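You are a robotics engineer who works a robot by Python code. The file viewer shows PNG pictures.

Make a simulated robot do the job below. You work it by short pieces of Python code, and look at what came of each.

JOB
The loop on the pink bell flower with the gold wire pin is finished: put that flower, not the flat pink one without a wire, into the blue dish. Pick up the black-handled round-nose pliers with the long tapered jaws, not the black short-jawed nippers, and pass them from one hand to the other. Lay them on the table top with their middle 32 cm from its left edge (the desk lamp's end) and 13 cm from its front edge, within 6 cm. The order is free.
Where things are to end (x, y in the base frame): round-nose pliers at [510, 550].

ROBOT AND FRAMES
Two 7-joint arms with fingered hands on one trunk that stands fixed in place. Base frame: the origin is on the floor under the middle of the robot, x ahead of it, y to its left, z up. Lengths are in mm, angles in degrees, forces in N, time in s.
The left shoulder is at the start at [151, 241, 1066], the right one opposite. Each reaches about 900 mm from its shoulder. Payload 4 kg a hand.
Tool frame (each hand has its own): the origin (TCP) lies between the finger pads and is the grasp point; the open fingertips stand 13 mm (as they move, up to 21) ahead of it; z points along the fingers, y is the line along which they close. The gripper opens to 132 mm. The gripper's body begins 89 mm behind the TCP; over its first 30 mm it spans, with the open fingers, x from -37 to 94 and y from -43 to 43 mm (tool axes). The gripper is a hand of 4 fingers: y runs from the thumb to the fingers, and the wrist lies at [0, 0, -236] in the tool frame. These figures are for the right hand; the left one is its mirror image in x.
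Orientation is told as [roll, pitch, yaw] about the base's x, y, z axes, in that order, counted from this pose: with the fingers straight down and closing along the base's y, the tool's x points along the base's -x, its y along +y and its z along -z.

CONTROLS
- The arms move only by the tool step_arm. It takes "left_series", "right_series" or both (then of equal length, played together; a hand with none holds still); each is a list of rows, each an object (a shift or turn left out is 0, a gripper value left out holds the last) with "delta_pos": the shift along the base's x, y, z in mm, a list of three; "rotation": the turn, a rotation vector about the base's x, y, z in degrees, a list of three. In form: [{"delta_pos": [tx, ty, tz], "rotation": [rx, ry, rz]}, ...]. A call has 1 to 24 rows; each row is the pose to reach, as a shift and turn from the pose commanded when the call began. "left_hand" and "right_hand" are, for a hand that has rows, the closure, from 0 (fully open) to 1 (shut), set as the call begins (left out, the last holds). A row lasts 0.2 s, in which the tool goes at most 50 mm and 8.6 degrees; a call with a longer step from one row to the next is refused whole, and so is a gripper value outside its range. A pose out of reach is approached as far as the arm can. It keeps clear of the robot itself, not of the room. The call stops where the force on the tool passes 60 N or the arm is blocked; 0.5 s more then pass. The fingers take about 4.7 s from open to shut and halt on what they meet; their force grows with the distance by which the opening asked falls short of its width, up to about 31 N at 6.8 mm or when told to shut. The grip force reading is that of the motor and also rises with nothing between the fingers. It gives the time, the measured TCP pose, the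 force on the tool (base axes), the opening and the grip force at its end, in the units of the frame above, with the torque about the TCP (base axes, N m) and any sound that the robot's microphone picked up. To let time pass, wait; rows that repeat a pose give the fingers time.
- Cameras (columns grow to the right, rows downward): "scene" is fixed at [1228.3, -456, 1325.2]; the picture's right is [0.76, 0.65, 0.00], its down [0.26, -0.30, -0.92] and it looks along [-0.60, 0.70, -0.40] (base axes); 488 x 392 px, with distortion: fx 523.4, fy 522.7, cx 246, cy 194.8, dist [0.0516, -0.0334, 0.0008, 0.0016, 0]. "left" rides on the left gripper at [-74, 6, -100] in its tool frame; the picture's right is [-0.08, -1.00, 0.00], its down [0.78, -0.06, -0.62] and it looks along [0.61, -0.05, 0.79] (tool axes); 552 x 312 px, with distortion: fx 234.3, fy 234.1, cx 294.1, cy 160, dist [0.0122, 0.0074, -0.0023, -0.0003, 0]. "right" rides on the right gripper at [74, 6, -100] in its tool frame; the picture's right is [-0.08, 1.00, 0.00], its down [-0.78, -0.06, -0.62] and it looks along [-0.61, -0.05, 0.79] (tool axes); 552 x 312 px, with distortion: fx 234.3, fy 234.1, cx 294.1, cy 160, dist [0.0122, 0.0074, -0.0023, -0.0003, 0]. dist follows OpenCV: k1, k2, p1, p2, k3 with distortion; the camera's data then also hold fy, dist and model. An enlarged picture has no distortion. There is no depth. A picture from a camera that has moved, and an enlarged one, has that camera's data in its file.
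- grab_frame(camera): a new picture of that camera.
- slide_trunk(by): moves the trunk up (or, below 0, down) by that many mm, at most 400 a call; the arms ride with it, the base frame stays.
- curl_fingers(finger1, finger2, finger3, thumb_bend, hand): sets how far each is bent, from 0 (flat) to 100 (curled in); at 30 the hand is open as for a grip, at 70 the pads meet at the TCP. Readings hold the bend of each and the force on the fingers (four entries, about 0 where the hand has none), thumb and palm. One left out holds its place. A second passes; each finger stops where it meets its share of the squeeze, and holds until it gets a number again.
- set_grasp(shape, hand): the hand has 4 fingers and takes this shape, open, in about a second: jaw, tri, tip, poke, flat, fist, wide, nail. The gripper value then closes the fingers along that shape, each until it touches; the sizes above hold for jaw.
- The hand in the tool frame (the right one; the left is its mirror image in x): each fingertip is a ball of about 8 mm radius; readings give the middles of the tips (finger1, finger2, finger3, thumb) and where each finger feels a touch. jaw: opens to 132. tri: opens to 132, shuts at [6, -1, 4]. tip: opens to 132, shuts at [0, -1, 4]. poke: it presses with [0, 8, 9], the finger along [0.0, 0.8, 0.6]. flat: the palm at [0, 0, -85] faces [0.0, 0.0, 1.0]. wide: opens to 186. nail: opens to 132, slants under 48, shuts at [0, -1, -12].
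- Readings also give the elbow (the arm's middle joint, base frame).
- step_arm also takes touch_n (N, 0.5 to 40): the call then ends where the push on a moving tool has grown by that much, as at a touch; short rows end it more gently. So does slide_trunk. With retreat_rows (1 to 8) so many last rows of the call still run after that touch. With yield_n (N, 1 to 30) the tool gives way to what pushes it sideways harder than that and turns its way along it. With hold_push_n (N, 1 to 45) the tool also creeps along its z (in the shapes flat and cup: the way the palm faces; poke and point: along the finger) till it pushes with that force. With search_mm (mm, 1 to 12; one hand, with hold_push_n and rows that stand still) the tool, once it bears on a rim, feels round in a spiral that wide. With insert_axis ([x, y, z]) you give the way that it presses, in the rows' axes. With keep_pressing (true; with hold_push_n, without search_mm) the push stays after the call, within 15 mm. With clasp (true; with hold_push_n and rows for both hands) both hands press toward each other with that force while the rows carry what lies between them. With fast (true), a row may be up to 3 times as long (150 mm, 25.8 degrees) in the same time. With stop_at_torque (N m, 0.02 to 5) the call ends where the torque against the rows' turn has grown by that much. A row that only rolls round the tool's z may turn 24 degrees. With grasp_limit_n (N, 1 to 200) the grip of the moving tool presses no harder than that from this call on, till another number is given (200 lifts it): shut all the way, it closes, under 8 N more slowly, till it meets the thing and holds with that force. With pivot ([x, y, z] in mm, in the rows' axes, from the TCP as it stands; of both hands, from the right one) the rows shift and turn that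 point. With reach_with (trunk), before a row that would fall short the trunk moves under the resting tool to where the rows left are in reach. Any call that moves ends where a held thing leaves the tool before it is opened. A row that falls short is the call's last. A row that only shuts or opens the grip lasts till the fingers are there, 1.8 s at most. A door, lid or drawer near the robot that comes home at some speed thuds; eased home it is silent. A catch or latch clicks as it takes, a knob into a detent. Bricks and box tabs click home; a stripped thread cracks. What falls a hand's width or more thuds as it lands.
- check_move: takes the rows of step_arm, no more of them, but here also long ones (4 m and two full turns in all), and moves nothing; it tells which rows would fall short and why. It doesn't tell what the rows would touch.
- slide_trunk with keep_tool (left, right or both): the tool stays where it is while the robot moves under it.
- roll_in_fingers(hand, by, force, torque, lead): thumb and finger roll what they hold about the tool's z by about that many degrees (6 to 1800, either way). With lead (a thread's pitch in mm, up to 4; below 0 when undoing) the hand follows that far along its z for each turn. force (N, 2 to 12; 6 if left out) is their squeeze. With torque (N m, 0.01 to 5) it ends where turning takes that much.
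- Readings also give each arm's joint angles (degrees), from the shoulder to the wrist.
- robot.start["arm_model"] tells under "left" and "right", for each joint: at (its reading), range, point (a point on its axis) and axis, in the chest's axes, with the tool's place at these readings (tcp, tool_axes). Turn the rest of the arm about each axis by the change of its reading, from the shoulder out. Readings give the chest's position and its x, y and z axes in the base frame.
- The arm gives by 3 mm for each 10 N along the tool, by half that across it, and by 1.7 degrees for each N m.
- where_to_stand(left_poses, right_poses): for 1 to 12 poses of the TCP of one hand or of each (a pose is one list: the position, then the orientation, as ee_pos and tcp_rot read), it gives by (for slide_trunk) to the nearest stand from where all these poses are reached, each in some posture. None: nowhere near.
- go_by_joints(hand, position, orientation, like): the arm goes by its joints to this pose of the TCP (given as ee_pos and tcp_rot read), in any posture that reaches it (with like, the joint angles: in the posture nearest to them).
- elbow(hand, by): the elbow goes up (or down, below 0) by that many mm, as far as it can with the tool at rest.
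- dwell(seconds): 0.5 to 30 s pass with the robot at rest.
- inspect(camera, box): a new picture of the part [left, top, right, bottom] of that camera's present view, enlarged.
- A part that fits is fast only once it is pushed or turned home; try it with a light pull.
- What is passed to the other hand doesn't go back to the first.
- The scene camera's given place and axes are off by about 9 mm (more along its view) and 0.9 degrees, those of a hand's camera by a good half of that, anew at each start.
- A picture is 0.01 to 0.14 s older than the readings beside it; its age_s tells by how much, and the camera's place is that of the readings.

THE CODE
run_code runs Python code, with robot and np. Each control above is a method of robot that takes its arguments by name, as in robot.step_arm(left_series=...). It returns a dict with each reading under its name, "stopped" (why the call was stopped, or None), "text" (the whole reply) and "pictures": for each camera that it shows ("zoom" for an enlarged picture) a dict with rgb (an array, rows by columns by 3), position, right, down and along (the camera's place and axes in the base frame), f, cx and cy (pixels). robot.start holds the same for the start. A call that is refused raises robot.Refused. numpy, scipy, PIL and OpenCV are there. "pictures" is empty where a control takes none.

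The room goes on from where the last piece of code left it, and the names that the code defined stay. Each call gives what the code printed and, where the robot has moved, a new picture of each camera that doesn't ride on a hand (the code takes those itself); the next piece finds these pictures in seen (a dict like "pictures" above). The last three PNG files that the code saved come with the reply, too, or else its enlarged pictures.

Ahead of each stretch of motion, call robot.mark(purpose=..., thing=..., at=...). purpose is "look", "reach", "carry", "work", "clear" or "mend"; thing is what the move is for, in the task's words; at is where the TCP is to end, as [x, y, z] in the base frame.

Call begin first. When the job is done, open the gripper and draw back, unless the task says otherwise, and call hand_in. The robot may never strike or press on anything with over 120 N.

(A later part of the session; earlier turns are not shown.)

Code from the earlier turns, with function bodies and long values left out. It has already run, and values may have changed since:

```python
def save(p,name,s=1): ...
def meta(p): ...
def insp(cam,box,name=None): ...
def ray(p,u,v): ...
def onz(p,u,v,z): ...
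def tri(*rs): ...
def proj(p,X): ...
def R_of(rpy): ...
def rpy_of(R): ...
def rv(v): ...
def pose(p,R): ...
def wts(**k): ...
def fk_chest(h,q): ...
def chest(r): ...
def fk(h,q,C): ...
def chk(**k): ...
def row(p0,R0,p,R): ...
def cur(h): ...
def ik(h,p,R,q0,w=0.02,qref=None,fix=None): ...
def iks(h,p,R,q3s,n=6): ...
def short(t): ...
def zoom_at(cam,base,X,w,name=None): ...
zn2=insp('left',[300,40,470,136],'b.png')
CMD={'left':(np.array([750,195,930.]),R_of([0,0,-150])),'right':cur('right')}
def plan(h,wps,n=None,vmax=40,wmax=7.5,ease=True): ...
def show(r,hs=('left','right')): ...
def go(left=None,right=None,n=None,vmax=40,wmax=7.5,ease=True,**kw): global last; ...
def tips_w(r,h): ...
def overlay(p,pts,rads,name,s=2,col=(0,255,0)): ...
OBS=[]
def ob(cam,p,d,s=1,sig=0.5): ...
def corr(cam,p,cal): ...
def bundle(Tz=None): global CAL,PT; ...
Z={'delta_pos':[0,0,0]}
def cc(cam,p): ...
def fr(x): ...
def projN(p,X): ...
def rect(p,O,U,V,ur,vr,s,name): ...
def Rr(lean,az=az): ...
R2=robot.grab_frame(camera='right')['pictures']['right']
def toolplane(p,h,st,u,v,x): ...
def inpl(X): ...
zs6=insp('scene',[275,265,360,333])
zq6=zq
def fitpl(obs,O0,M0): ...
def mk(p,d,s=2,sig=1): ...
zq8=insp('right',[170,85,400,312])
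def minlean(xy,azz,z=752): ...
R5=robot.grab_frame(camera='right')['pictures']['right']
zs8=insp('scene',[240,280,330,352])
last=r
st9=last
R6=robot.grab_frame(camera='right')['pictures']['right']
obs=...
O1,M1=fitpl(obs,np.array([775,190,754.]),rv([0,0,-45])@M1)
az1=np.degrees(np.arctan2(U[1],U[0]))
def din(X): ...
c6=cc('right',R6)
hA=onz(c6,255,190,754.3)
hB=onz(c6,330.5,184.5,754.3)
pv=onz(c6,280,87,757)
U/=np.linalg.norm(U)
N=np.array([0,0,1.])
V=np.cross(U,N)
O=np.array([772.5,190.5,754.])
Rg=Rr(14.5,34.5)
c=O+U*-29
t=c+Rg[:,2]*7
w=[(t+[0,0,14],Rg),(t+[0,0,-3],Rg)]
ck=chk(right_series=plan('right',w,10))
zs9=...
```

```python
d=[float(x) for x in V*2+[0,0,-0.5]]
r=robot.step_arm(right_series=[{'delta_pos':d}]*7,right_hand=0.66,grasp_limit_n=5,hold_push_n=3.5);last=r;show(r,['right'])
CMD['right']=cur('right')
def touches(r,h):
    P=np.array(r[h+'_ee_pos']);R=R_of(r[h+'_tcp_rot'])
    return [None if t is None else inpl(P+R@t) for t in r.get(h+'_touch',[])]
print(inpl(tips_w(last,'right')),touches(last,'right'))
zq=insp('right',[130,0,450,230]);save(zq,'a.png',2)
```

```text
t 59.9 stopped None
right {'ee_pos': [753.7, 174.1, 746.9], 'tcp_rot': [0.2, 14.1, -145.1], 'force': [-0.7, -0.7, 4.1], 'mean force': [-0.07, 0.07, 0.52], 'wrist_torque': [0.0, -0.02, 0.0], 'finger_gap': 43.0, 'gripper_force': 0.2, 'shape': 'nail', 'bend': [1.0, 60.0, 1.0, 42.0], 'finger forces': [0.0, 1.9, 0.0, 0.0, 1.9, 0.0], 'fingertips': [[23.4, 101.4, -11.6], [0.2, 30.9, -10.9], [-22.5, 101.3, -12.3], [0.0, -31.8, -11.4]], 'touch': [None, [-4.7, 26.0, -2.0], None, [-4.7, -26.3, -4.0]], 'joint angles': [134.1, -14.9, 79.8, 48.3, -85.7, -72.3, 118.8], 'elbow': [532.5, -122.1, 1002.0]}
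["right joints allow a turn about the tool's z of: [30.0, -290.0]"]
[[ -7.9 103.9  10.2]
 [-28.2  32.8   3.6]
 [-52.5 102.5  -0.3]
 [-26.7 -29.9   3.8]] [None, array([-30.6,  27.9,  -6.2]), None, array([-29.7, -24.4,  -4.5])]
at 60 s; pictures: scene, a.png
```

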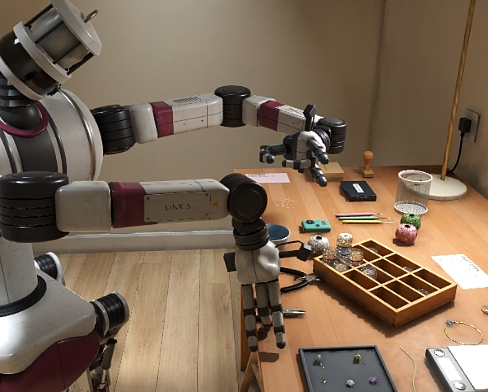

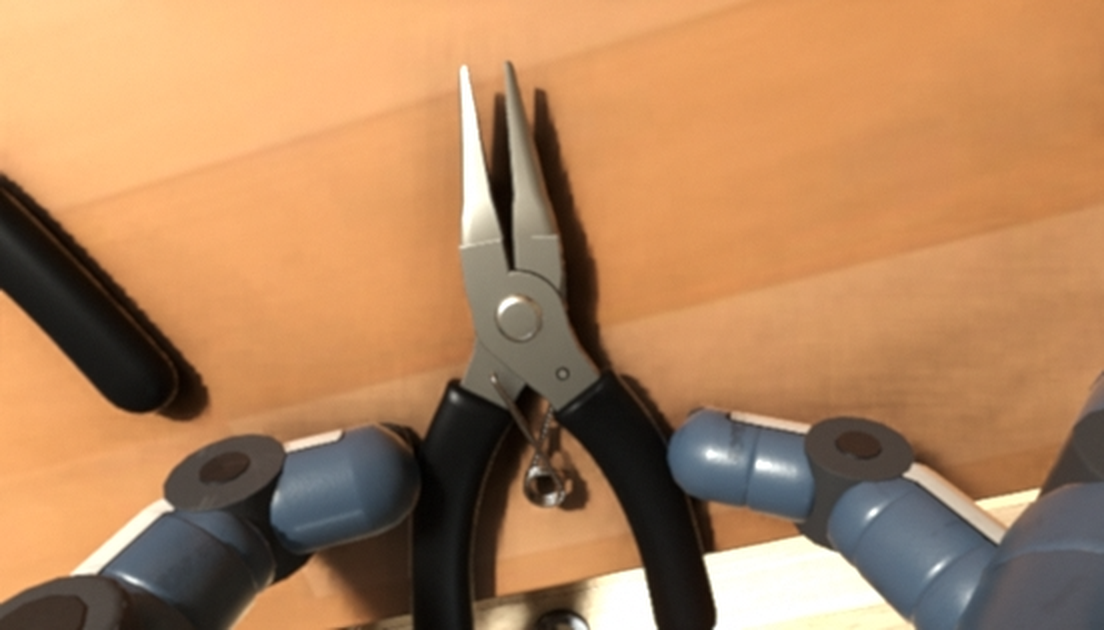

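```python
r=robot.step_arm(right_series=[Z]*4,right_hand=0.77,grasp_limit_n=5,hold_push_n=4);last=r;show(r,['right'])
CMD['right']=cur('right')
print(inpl(tips_w(last,'right')),touches(last,'right'))
zq=insp('right',[130,20,450,250]);save(zq,'a.png',2)
zs9=insp('scene',[240,280,330,352]);save(zs9,'b.png',2)
```

```text
t 61.6 stopped None
right {'ee_pos': [753.5, 174.1, 748.1], 'tcp_rot': [0.5, 14.4, -145.8], 'force': [-2.5, -3.6, 4.4], 'mean force': [-1.3, -2.15, 3.42], 'wrist_torque': [-0.13, -0.14, -0.41], 'finger_gap': 37.8, 'gripper_force': 5.0, 'shape': 'nail', 'bend': [16.0, 64.0, 8.0, 45.0], 'finger forces': [1.9, 2.7, 4.6, 0.1, 4.5, 0.0], 'fingertips': [[22.8, 88.0, -1.8], [0.0, 25.8, -10.6], [-22.9, 96.0, -7.1], [-0.3, -28.4, -12.9]], 'touch': [[21.1, 87.3, 5.2], [-3.1, 21.3, -8.7], [-17.1, 94.6, -4.8], [-3.1, -22.0, -9.5]], 'joint angles': [133.1, -14.9, 81.6, 48.3, -88.1, -73.4, 119.6], 'elbow': [534.9, -122.4, 996.9]}
["right joints allow a turn about the tool's z of: [50.0, -290.0]"]
[[ -7.1  90.7   2.3]
 [-28.7  27.5   4.6]
 [-53.   96.8  -3.9]
 [-27.3 -26.7   6.3]] [array([-7., 90., -5.]), array([-31.1,  22.9,   1.9]), array([-46.7,  95.7,  -4.7]), array([-29.5, -20.4,   2.3])]
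at 62 s; pictures: scene, a.png, b.png
```

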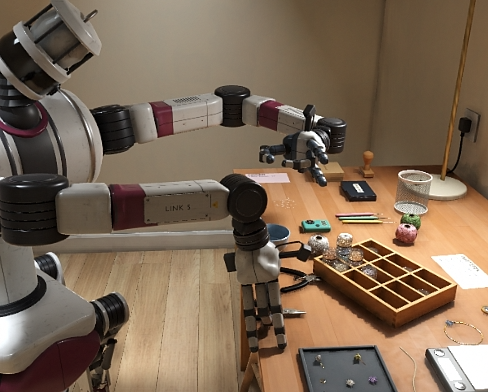

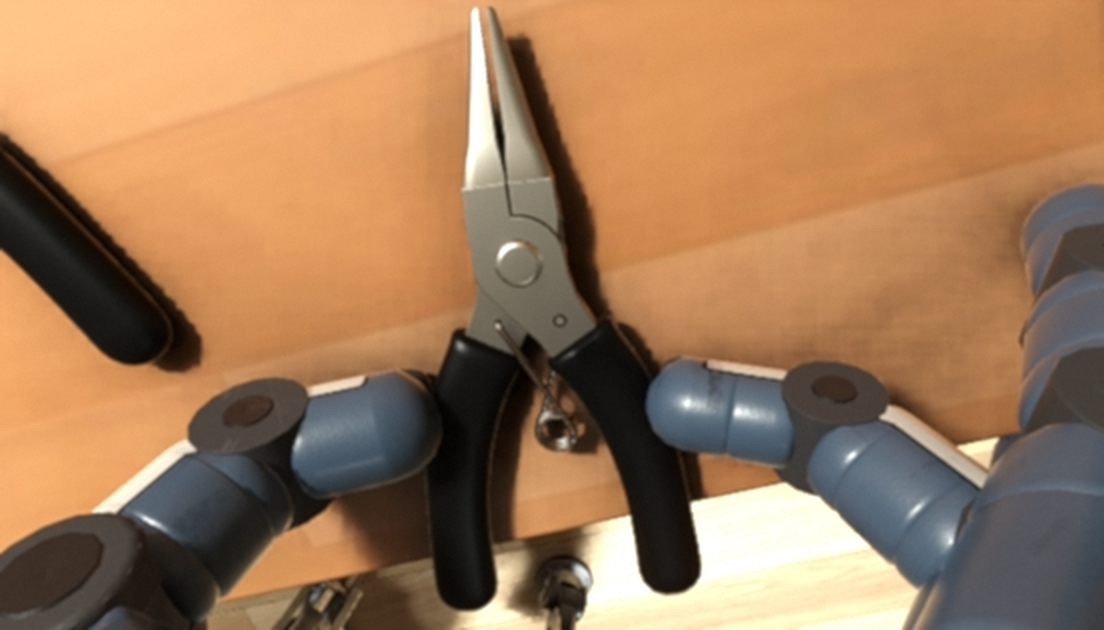

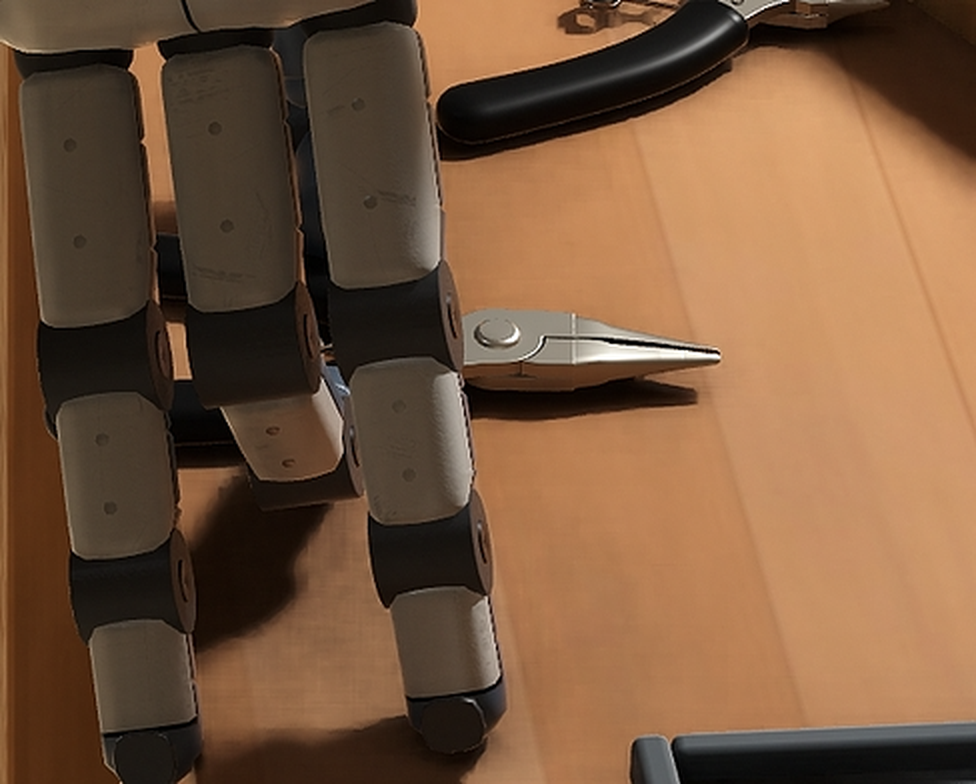

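```python
robot.mark(purpose='carry',thing='black-handled round-nose pliers',at=[753,174,764])
p0,R0_=CMD['right']
rows=[row(p0,R0_,p0+[-0.5,-0.5,z],rv(V*l)@R0_) for z,l in ((2,.2),(5,.5),(9,.8),(12,1),(15,1.2))]
print(short(chk(right_series=rows)))
r=robot.step_arm(right_series=rows);last=r;show(r,['right'])
CMD['right']=cur('right')
print(inpl(tips_w(last,'right')),touches(last,'right'))
zq=insp('right',[130,20,450,250]);save(zq,'a.png',2)
zs9=insp('scene',[240,275,330,347]);save(zs9,'b.png',2)
```

```text
every row is in reach
t 63.3 stopped stopped in row 5 (right hand): the held thing left the tool; the commanded pose is now the measured one
right {'ee_pos': [751.5, 174.1, 762.0], 'tcp_rot': [-0.3, 15.4, -145.4], 'force': [0.2, -0.5, 0.3], 'wrist_torque': [-0.01, -0.02, 0.0], 'finger_gap': 28.5, 'gripper_force': 0.0, 'shape': 'nail', 'bend': [21.0, 69.0, 17.0, 50.0], 'finger forces': [0.0, 0.1, 0.2, 0.1, 0.0, 0.0], 'fingertips': [[23.3, 82.8, 1.1], [0.0, 19.7, -13.2], [-22.9, 88.2, -0.7], [0.3, -23.4, -13.8]], 'joint angles': [134.7, -13.4, 82.0, 51.1, -87.4, -72.9, 120.6], 'elbow': [535.8, -130.5, 1005.3]}
["right joints allow a turn about the tool's z of: [50.0, -290.0]", 'stopped in row 5 (right hand): the held thing left the tool; the commanded pose is now the measured one']
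[[ -6.5  84.2  12.7]
 [-30.8  20.3  20.6]
 [-51.6  88.1   2.1]
 [-29.3 -22.7  21.5]] []
at 63 s; pictures: scene, a.png, b.png
```

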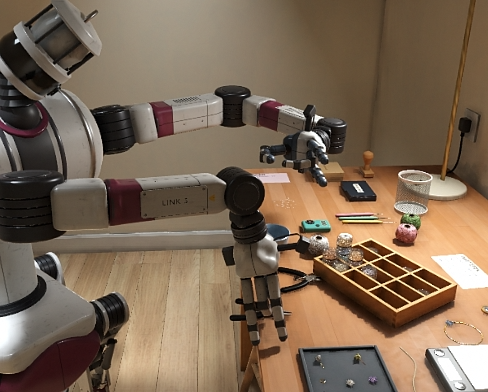

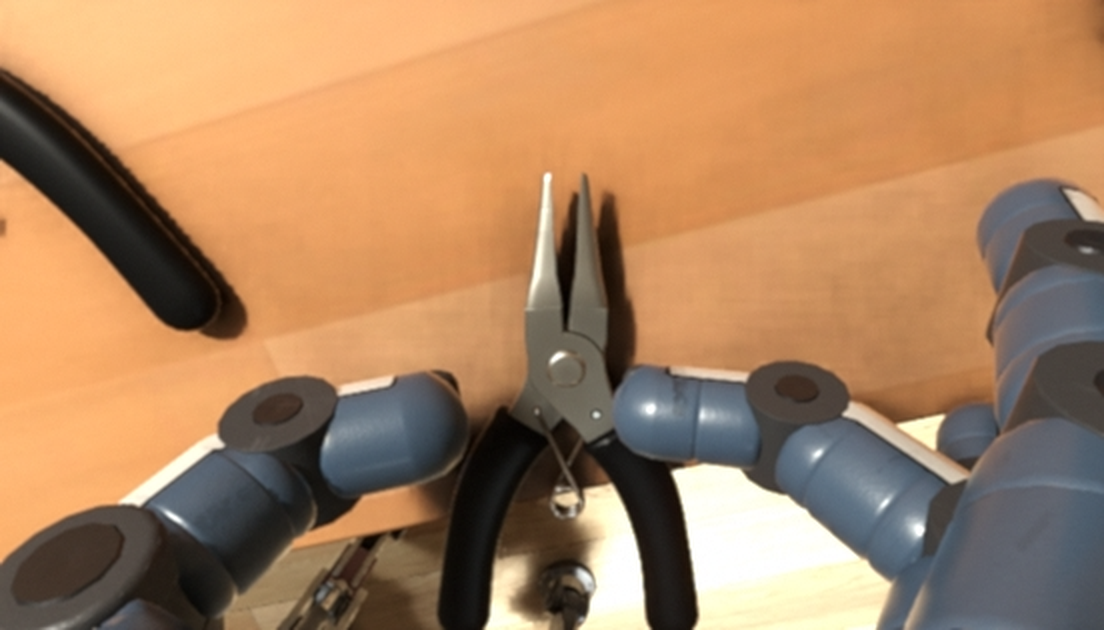

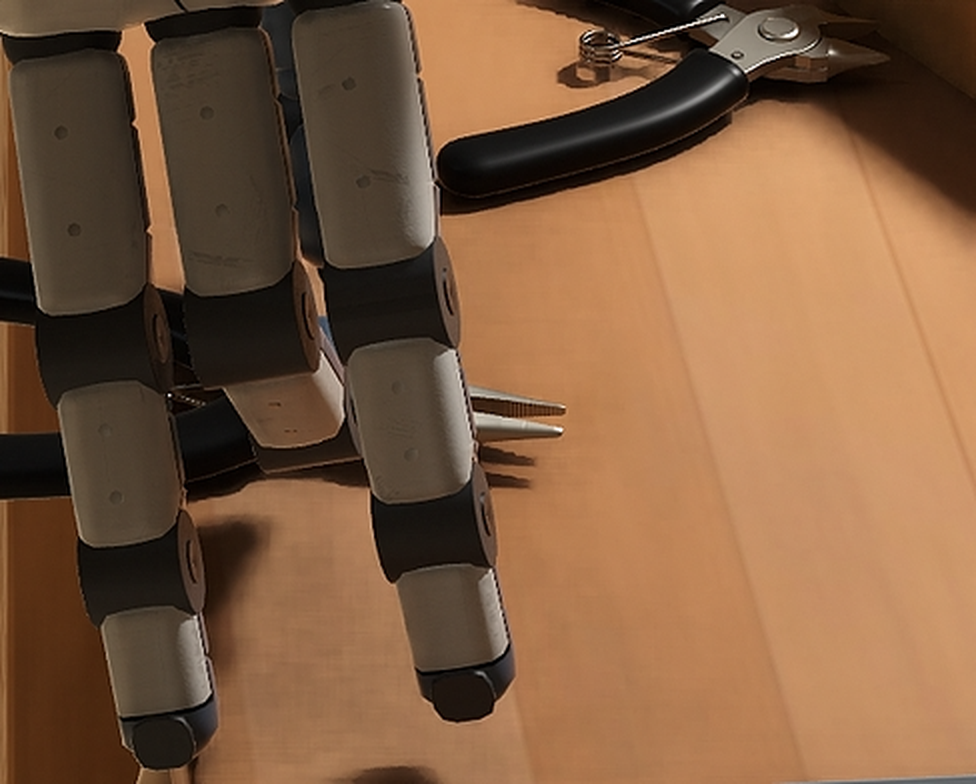

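```python
st10=last
R7=robot.grab_frame(camera='right')['pictures']['right'];save(R7,'r.png',2)
zq10=insp('right',[150,60,430,260]);save(zq10,'a.png',2)
zs10=insp('scene',[222,282,302,346]);save(zs10,'b.png',2)
```

```text
at 63 s; pictures: r.png, a.png, b.png
```

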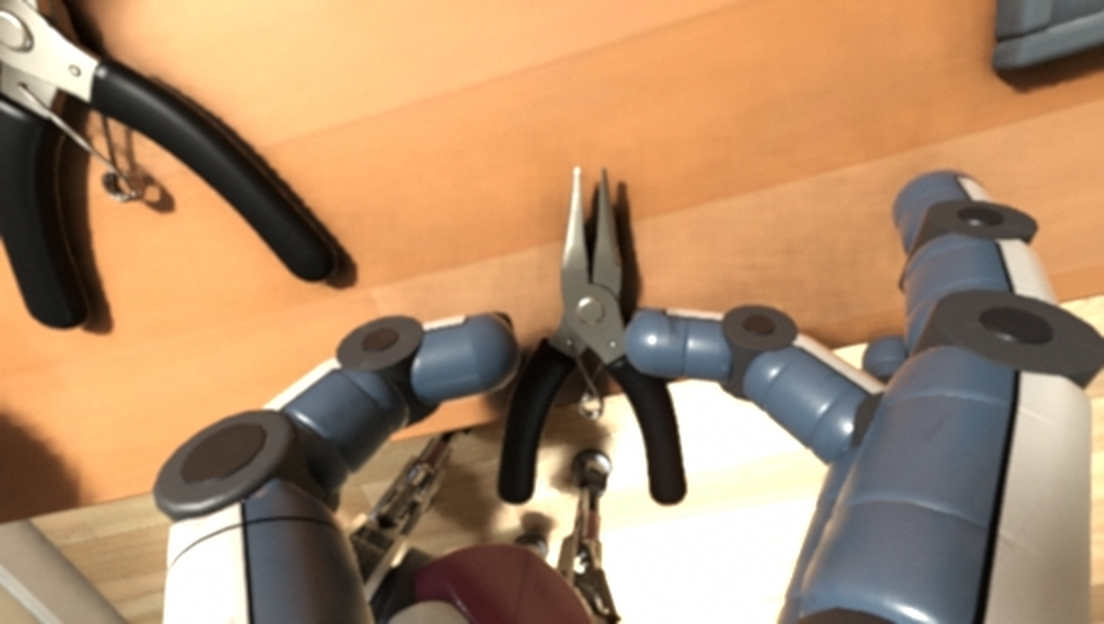

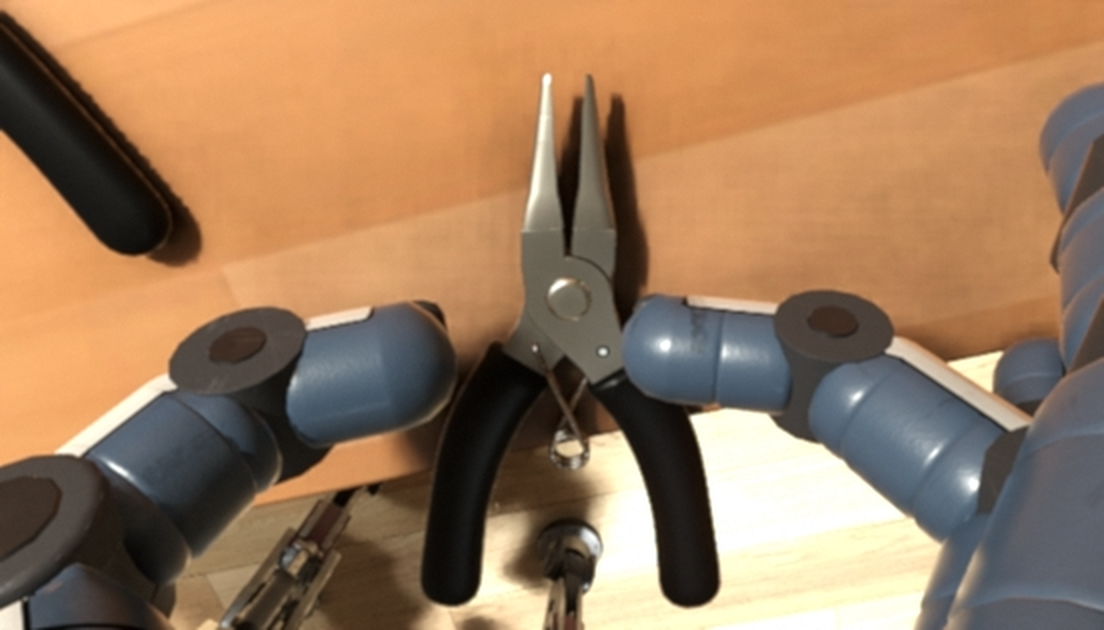

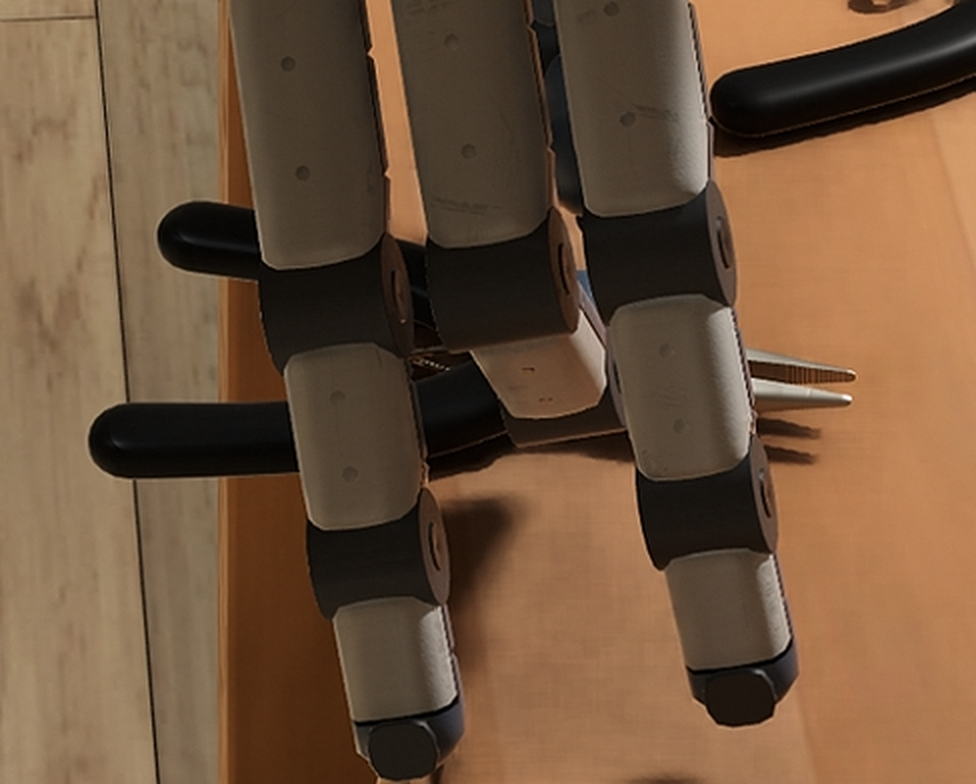

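```python
ob('right',R2,{'piv':(575,138),'tipA':(560,30),'tipB':(578,29),'npiv':(445,194),'hA':(526,315),'hB':(650,308),'bx0':(403,156),'coil':(582,225)},2,.7)
ob('right',zq8,{'npiv':(281,93),'nriv':(290,147),'hA2':(497,572),'hB2':(760,532)},2,.7)
ob('right',zq6,{'npiv':(240,338),'nriv':(249,393),'bx0':(158,258),'tA1':(438,252),'tB1':(480,243)},2,.7)
ob('scene',zs6,{'tA1':(617,86),'tB1':(649,100)},2,.7)
OBS[:]=[o for o in OBS if not (isinstance(o[2],str) and o[2] in('hA2','hB2'))]
ob('right',R7,{'nriv':(75,71),'npiv':(10,30)},2,.7)
ob('right',zq10,{'tA3':(547,78),'tB3':(589,78),'hA3':(450,578),'hB3':(690,579)},2,.5)
ob('scene',zs10,{'tA3':(852,375),'tB3':(848,399),'hA3':(196,237),'hB3':(129,441)},2,.5)
bundle(750)
for k in ('tA3','tB3','hA3','hB3'): print(k,PT[k])
c7=cc('right',zq10)
me=(PT['hA3']+PT['hB3'])/2;tp_=(PT['tA3']+PT['tB3'])/2
U=tp_-me;print(np.linalg.norm(U));U[2]=0;U/=np.linalg.norm(U);V=np.cross(U,N);O=onz(c7,569/2,298/2,757);O[2]=754.2
az1=np.degrees(np.arctan2(U[1],U[0]));print(O,az1,inpl([PT[k] for k in ('tA3','tB3','hA3','hB3')]))
for uv in ((270,503),(600,436),(1000,352)):
    e=onz(c7,uv[0]/2,uv[1]/2,750);print(e,e[0]+e[1],inpl(e))
CMD['right']=cur('right')
for lean in (0,2,3,4,5,6,8):
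    R=Rr(lean,az1+1);t=O+U*-55
    print(lean,t,short(chk(right_series=[row(*CMD['right'],t,R)])))
```

```text
{'scene': [-1.4, 2.04, -6.61, 0.16, 0.18, -0.32], 'left': [-2.23, -3.02, 5.95, 0.68, -0.53, -0.18], 'right': [4.18, -2.04, 0.86, 0.18, -0.41, -0.14]} table 749.9523892739201
rms 0.6852061596436353 [('right', array([534.6, -29.9, 883.3]), np.float64(1.6)), ('left', 'bx0', np.float64(1.5)), ('left', array([767.4, 173.9, 810.2]), np.float64(1.4)), ('left', 'hB', np.float64(1.4)), ('right', 'hA', np.float64(1.4)), ('right', 'hB', np.float64(1.3))]
tA3 [783.4 193.1 756.5]
tB3 [786.7 187.5 756.9]
hA3 [682.8 160.  752.3]
hB3 [709.  115.6 751.4]
103.56294107441254
[753.7 171.7 754.2] 30.51185882127035 [[ 36.5  -3.4   2.3]
 [ 36.5   3.1   2.7]
 [-67.  -25.9  -1.9]
 [-67.   25.7  -2.8]]
[678.8 200.9 750. ] 879.7493820265547 [-49.6 -63.2  -4.2]
[729.  150.2 750. ] 879.185656932201 [-32.2   6.   -4.2]
[783.2  96.2 750. ] 879.4116322256782 [-12.9  80.   -4.2]
0 [706.3 143.7 754.2] right hand would fall short: row 1 (row 1: the arm would meet the robot's body; short by 19.0 mm and 5.0 degrees; no clear posture reaches the last pose from here; it doe
2 [706.3 143.7 754.2] every row is in reach
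3 [706.3 143.7 754.2] every row is in reach
4 [706.3 143.7 754.2] every row is in reach
5 [706.3 143.7 754.2] every row is in reach
6 [706.3 143.7 754.2] every row is in reach
8 [706.3 143.7 754.2] every row is in reach
at 63 s; pictures: scene
```

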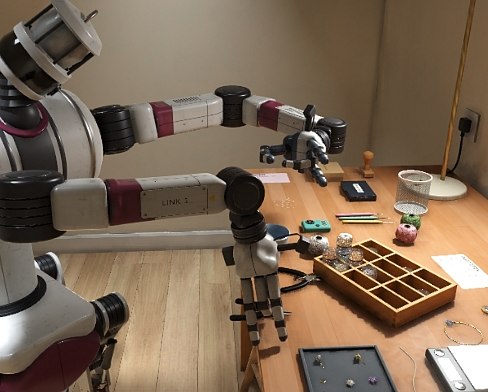

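```python
def t2(pr,a_,ps,b_): 
    X,e=tri(ray(cc('right',pr),a_[0]/2,a_[1]/2),ray(cc('scene',ps),b_[0]/2,b_[1]/2));return X,round(e[0],1)
print('released',t2(R6,(528,15),zs8,(717,344)),t2(R6,(557,13),zs8,(718,366)),t2(R6,(560,174),zs8,(497,328)))
print('pressed',t2(R5,(646,355),zs8,(103,399)),t2(R5,(549,114),zs8,(516,320)),t2(R5,(578,161),zs8,(452,342)))
print('nipper end',t2(R5,(299,172),zs8,(470,114)),t2(R6,(322,219),zs8,(470,114)),t2(zq10,(135,222),zs10,(748,103)),tri(ray(cc('left',zn2),151,97),ray(cc('scene',zs8),235,57)))
print(R7['position'],R7['along'].round(4).tolist(),st10['right_ee_pos'],np.array(st10['right_ee_pos'])+R_of(st10['right_tcp_rot'])@[74,6,-100])
zs11=insp('scene',[272,304,300,326]);save(zs11,'b.png',2)
zl7=insp('left',[200,150,330,260]);save(zl7,'l.png',2)
zs12=insp('scene',[226,296,262,326]);save(zs12,'a.png',2)
```

```text
released (array([800. , 214.9, 755. ]), 0.4) (array([803.9, 209.2, 755.5]), 0.2) (array([772.5, 190.5, 758.1]), 0.8)
pressed (array([731. , 136. , 754.2]), 0.2) (array([773. , 193.7, 758.4]), 0.1) (array([767.8, 182.5, 757.7]), 0.3)
nipper end (array([726.4, 242.3, 754.9]), 0.6) (array([726.5, 243.1, 754.4]), 0.1) (array([726.7, 242.7, 754.8]), 0.2) (array([725.7, 244.6, 753.3]), [0.1594125327510328, 0.1594125327509153])
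[792.1 195.7 878. ] [-0.3451, -0.1779, -0.9216] [751.5, 174.1, 762.0] [792.1 194.2 878. ]
at 63 s; pictures: b.png, l.png, a.png
```

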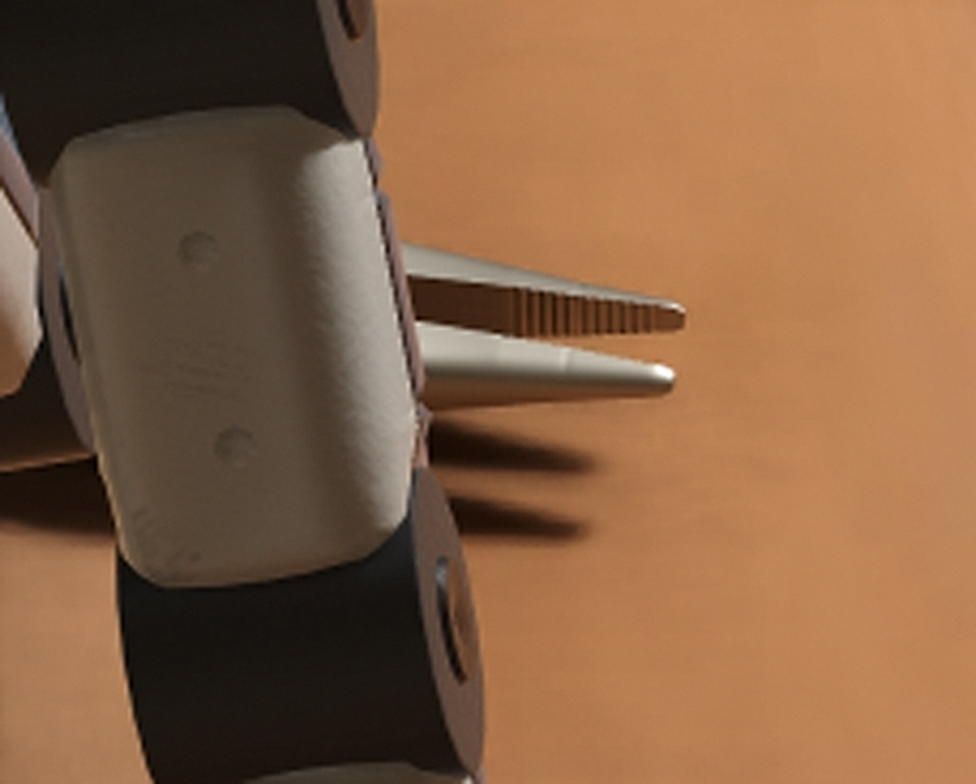

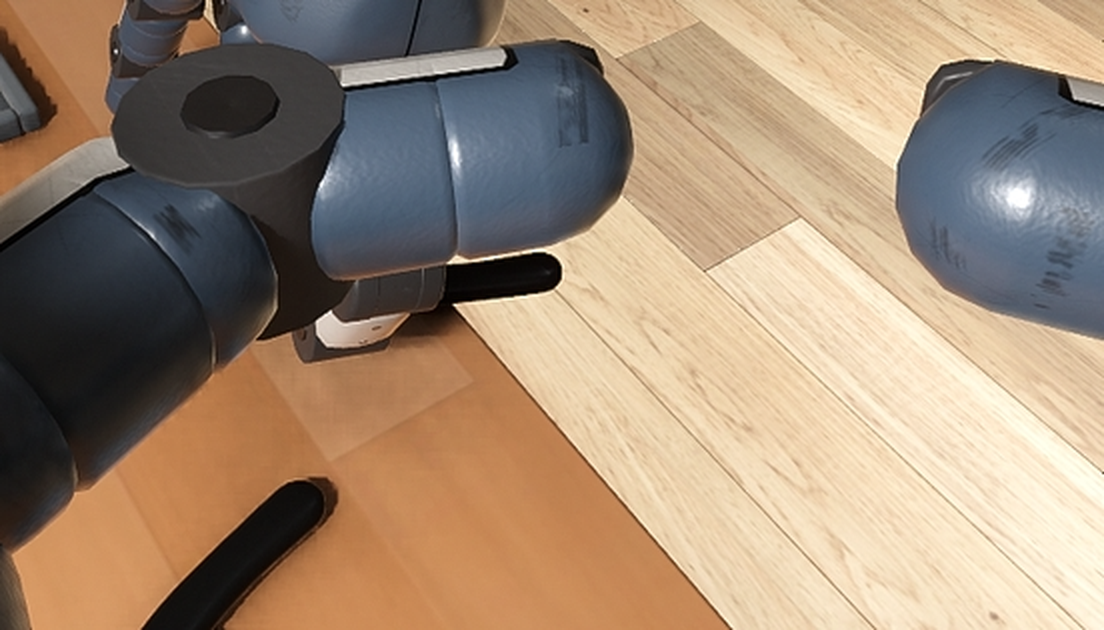

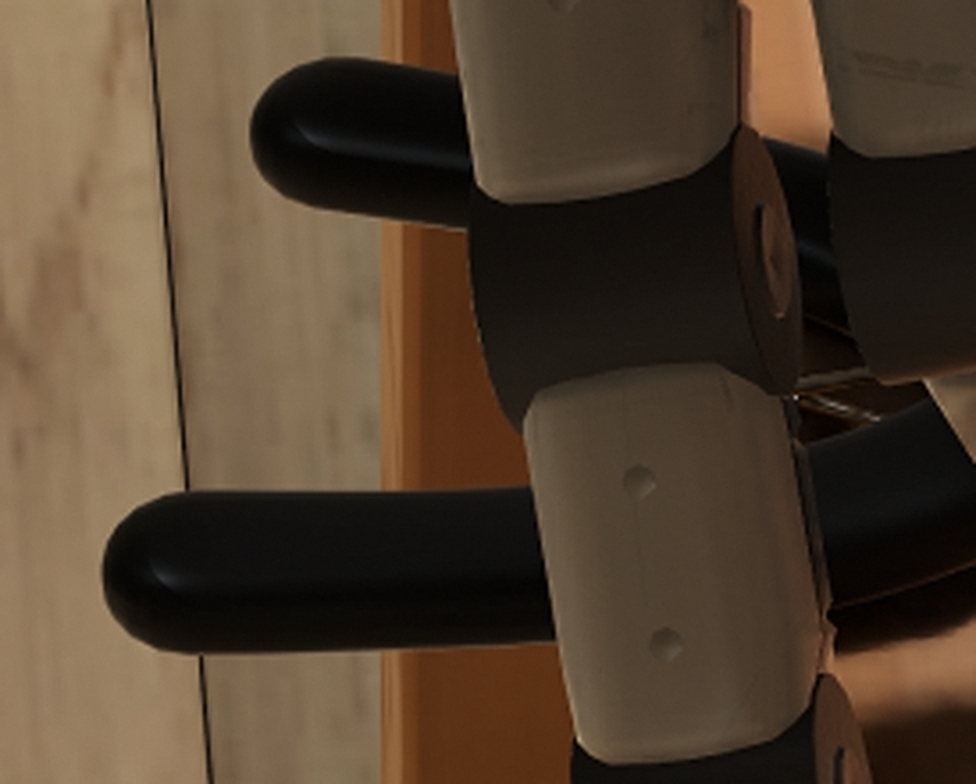

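```python
Rg=Rr(4.5,az1+2.5);c=O+U*-55;c[2]=753.6;t=c+Rg[:,2]*6.3
w=[(O+U*-35+[0,0,12],Rr(9,34)),(t+[0,0,15],Rg),(t,Rg)]
ck=chk(right_series=plan('right',w,13));print(t,short(ck))
if ck.startswith('every'):
    robot.mark(purpose='mend',thing='black-handled round-nose pliers',at=[float(x) for x in t.round()])
    p0,R0_=CMD['right']
    rows=plan('right',w[:2],10)+[row(p0,R0_,t+[0,0,z],Rg) for z in (10,5,2,0)]
    r=robot.step_arm(right_series=rows,right_hand=0.49);last=r;show(r,['right']);CMD['right']=(t,Rg)
    print(inpl(tips_w(last,'right')),touches(last,'right'))
    zq11=insp('right',[130,0,450,230]);save(zq11,'a.png',2)
    zs11=insp('scene',[212,282,292,346]);save(zs11,'b.png',2)
    zl7=insp('left',[220,150,350,260]);save(zl7,'l.png',2)
```

```text
[706.7 144.  747.3] every row is in reach
t 66.4 stopped None
right {'ee_pos': [707.8, 142.6, 748.4], 'tcp_rot': [0.4, 4.3, -146.9], 'force': [-0.2, 0.1, 0.2], 'wrist_torque': [-0.02, -0.02, 0.0], 'finger_gap': 66.9, 'gripper_force': 0.0, 'shape': 'nail', 'bend': [1.0, 50.0, 1.0, 45.0], 'finger forces': [0.0, 0.0, 0.1, 0.0, 0.2, 0.1], 'fingertips': [[23.2, 102.1, -12.8], [-0.1, 41.5, 2.3], [-23.2, 102.6, -12.2], [-0.1, -43.4, 0.9]], 'joint angles': [135.3, -11.7, 80.2, 55.8, -81.3, -81.0, 123.8], 'elbow': [539.1, -143.0, 1010.0]}
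["right joints allow a turn about the tool's z of: [50.0, -290.0]"]
[[-27.6 102.7   9.4]
 [-52.4  43.2  -7.8]
 [-73.7 105.2   5.3]
 [-56.3 -41.6  -7. ]] []
at 66 s; pictures: scene, a.png, b.png, l.png
```

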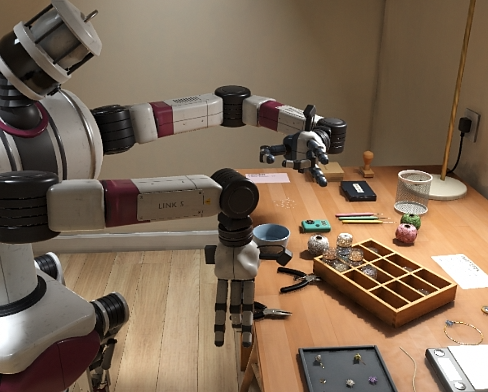

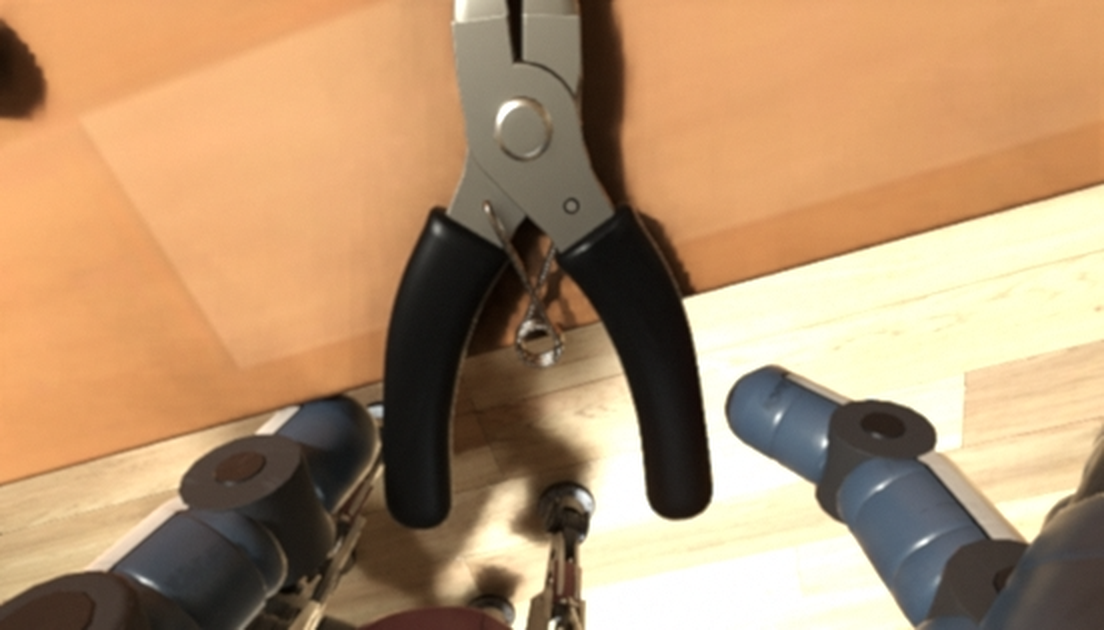

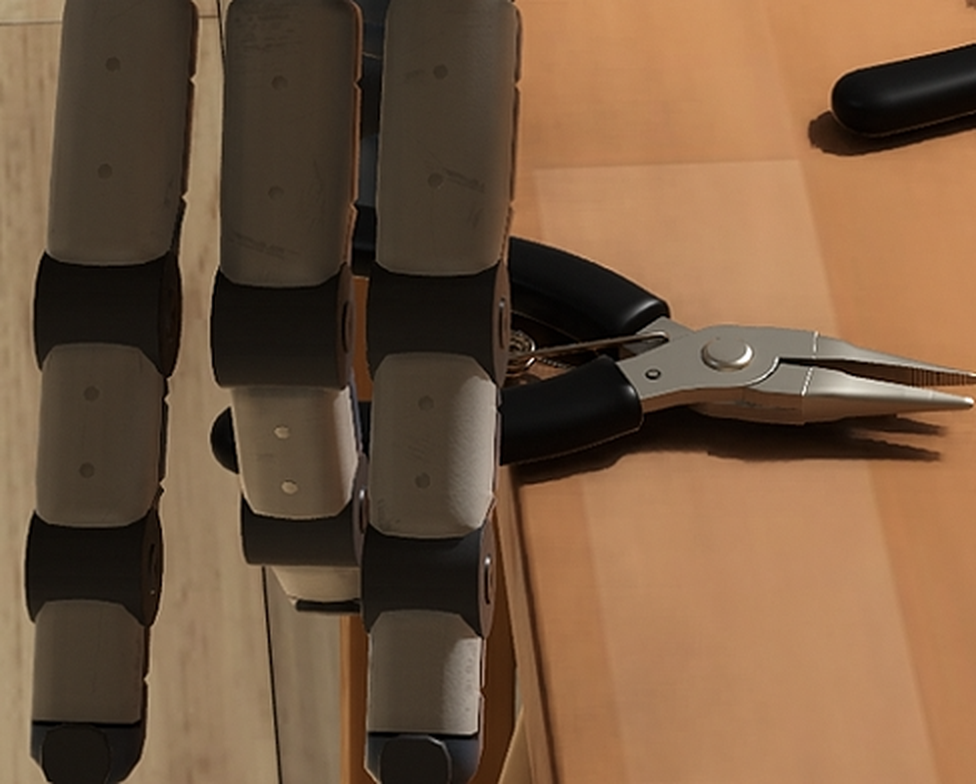

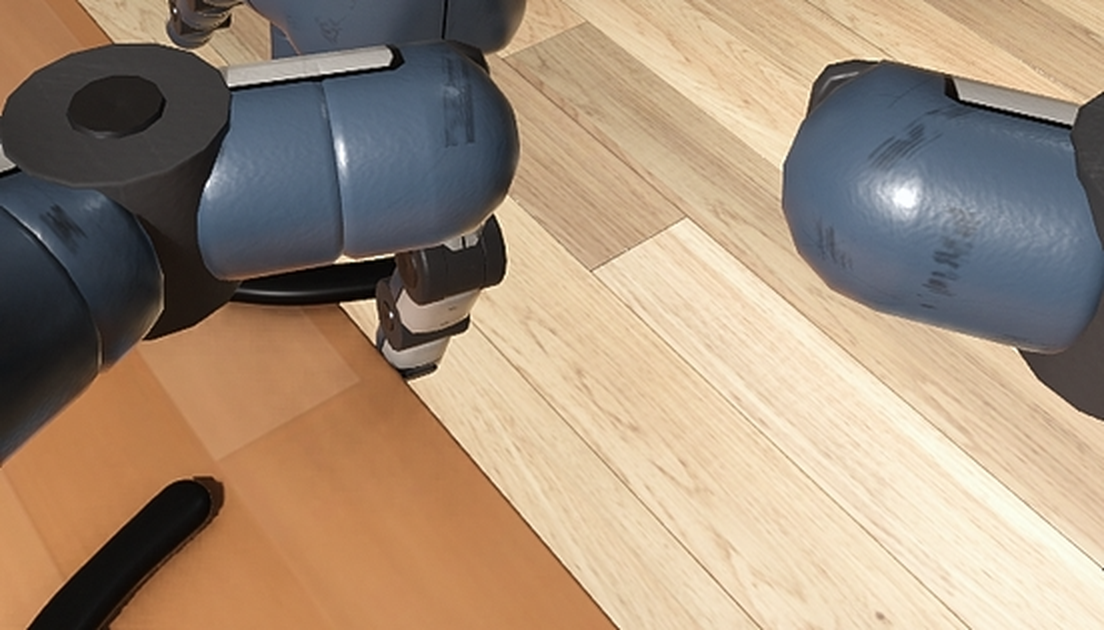

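```python
d=[float(x) for x in -V*0.6-U*0.3+[0,0,-1.5]]
r=robot.step_arm(right_series=[{'delta_pos':d}]*3,right_hand=0.615,grasp_limit_n=3);last=r;show(r,['right'])
CMD['right']=(CMD['right'][0]+d,CMD['right'][1])
print(inpl(tips_w(last,'right')),touches(last,'right'))
zq11=insp('right',[130,0,450,230]);save(zq11,'a.png',2)
zs11=insp('scene',[222,282,302,346]);save(zs11,'b.png',2)
```

```text
t 67.5 stopped None
right {'ee_pos': [707.7, 144.7, 747.4], 'tcp_rot': [0.4, 4.3, -146.9], 'force': [0.2, 0.3, -0.4], 'mean force': [0.06, -0.1, -0.24], 'wrist_torque': [0.02, 0.0, -0.04], 'finger_gap': 56.1, 'gripper_force': 3.1, 'shape': 'nail', 'bend': [6.0, 57.0, 5.0, 42.0], 'finger forces': [0.0, 0.5, 0.0, 0.1, 0.4, 0.1], 'fingertips': [[23.8, 98.0, -8.6], [0.1, 33.6, -5.4], [-23.3, 98.2, -9.1], [0.4, -39.3, -2.9]], 'touch': [None, [-0.2, 26.9, -7.3], None, [-1.1, -30.9, -8.1]], 'joint angles': [135.2, -11.7, 80.1, 55.8, -81.4, -80.9, 123.8], 'elbow': [539.1, -143.6, 1007.3]}
["right joints allow a turn about the tool's z of: [50.0, -290.0]"]
[[-25.9  96.7   4.2]
 [-52.1  33.4  -1.2]
 [-72.8  99.    1.2]
 [-54.9 -39.4  -4.2]] [None, array([-52.9,  26.7,   0.7]), None, array([-56.4, -31. ,   1. ])]
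at 67 s; pictures: scene, a.png, b.png
```

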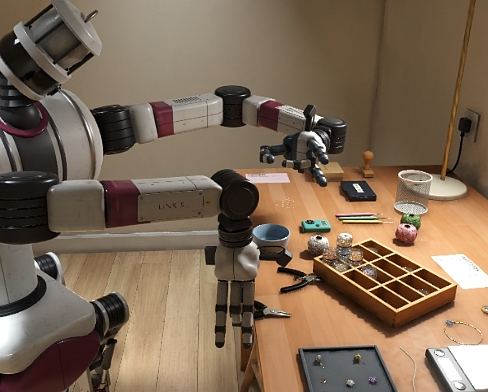

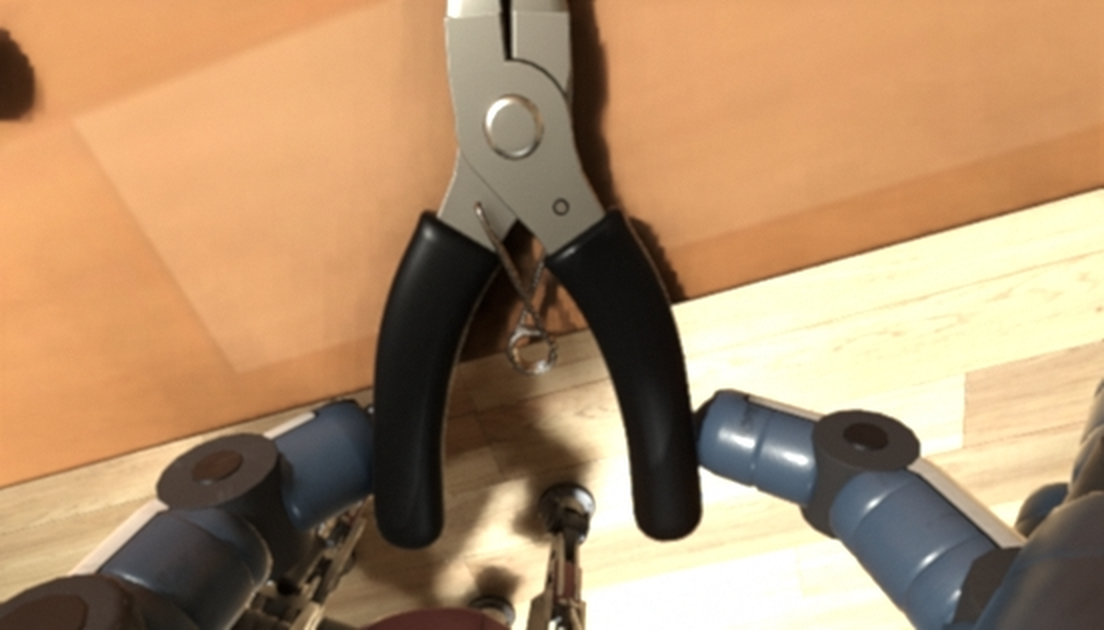

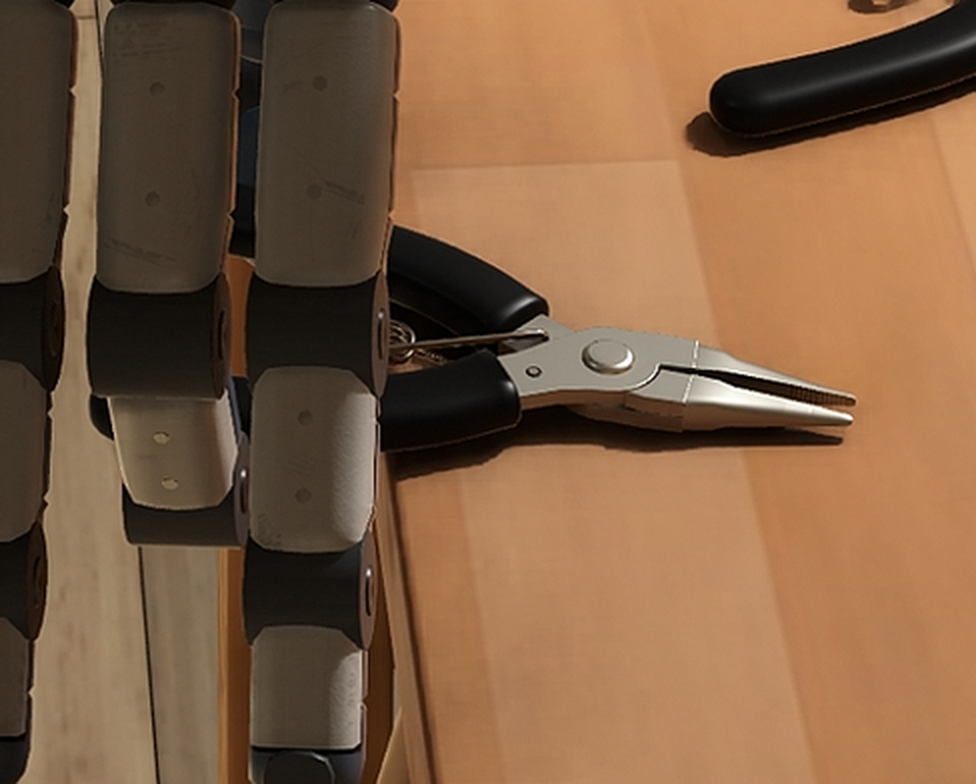

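```python
p0,R0_=CMD['right'];th=tips_w(last,'right')[3];off=p0-cur('right')[0]
Rz=rv([0,0,13]);t=(th+off)+Rz@(p0-(th+off))+[1,1,3]
Rg=Rr(5.5,az1+2.5+13)
ck=chk(right_series=plan('right',[(t,Rg)],6));print(t,short(ck))
if ck.startswith('every'):
    robot.mark(purpose='mend',thing='black-handled round-nose pliers',at=[float(x) for x in t.round()])
    r=go(right=[(t,Rg)],n=6)
    print(tips_w(last,'right'),[din(x) for x in tips_w(last,'right')])
    zq11=insp('right',[130,0,450,230]);save(zq11,'a.png',2)
    zs11=insp('scene',[222,282,302,346]);save(zs11,'b.png',2)
```

```text
[714.  151.  748.8] every row is in reach
t 69.2 stopped stopped in row 6 (right hand): the held thing left the tool; the commanded pose is now the measured one
right {'ee_pos': [712.2, 151.1, 749.3], 'tcp_rot': [0.0, 5.3, -134.1], 'force': [0.1, -0.1, 0.2], 'wrist_torque': [0.02, -0.04, 0.04], 'finger_gap': 50.7, 'gripper_force': 0.1, 'shape': 'nail', 'bend': [3.0, 58.0, 2.0, 42.0], 'finger forces': [0.0, 0.0, 0.0, 0.1, 0.2, 0.0], 'fingertips': [[22.5, 99.8, -9.9], [0.3, 33.5, -8.9], [-23.0, 101.1, -10.9], [0.2, -34.9, -11.0]], 'joint angles': [134.2, -12.5, 81.9, 53.0, -82.0, -80.7, 109.1], 'elbow': [537.6, -138.6, 1005.7]}
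["right joints allow a turn about the tool's z of: [60.0, -280.0]", 'stopped in row 6 (right hand): the held thing left the tool; the commanded pose is now the measured one']
[[798.8  97.1 761.2]
 [735.9 127.4 758.2]
 [768.2  63.6 758. ]
 [686.6 174.8 760.3]] [np.float64(13.366913172732918), np.float64(-9.684484022935935), np.float64(-32.0049110502108), np.float64(-11.052379015898886)]
at 69 s; pictures: scene, a.png, b.png
```

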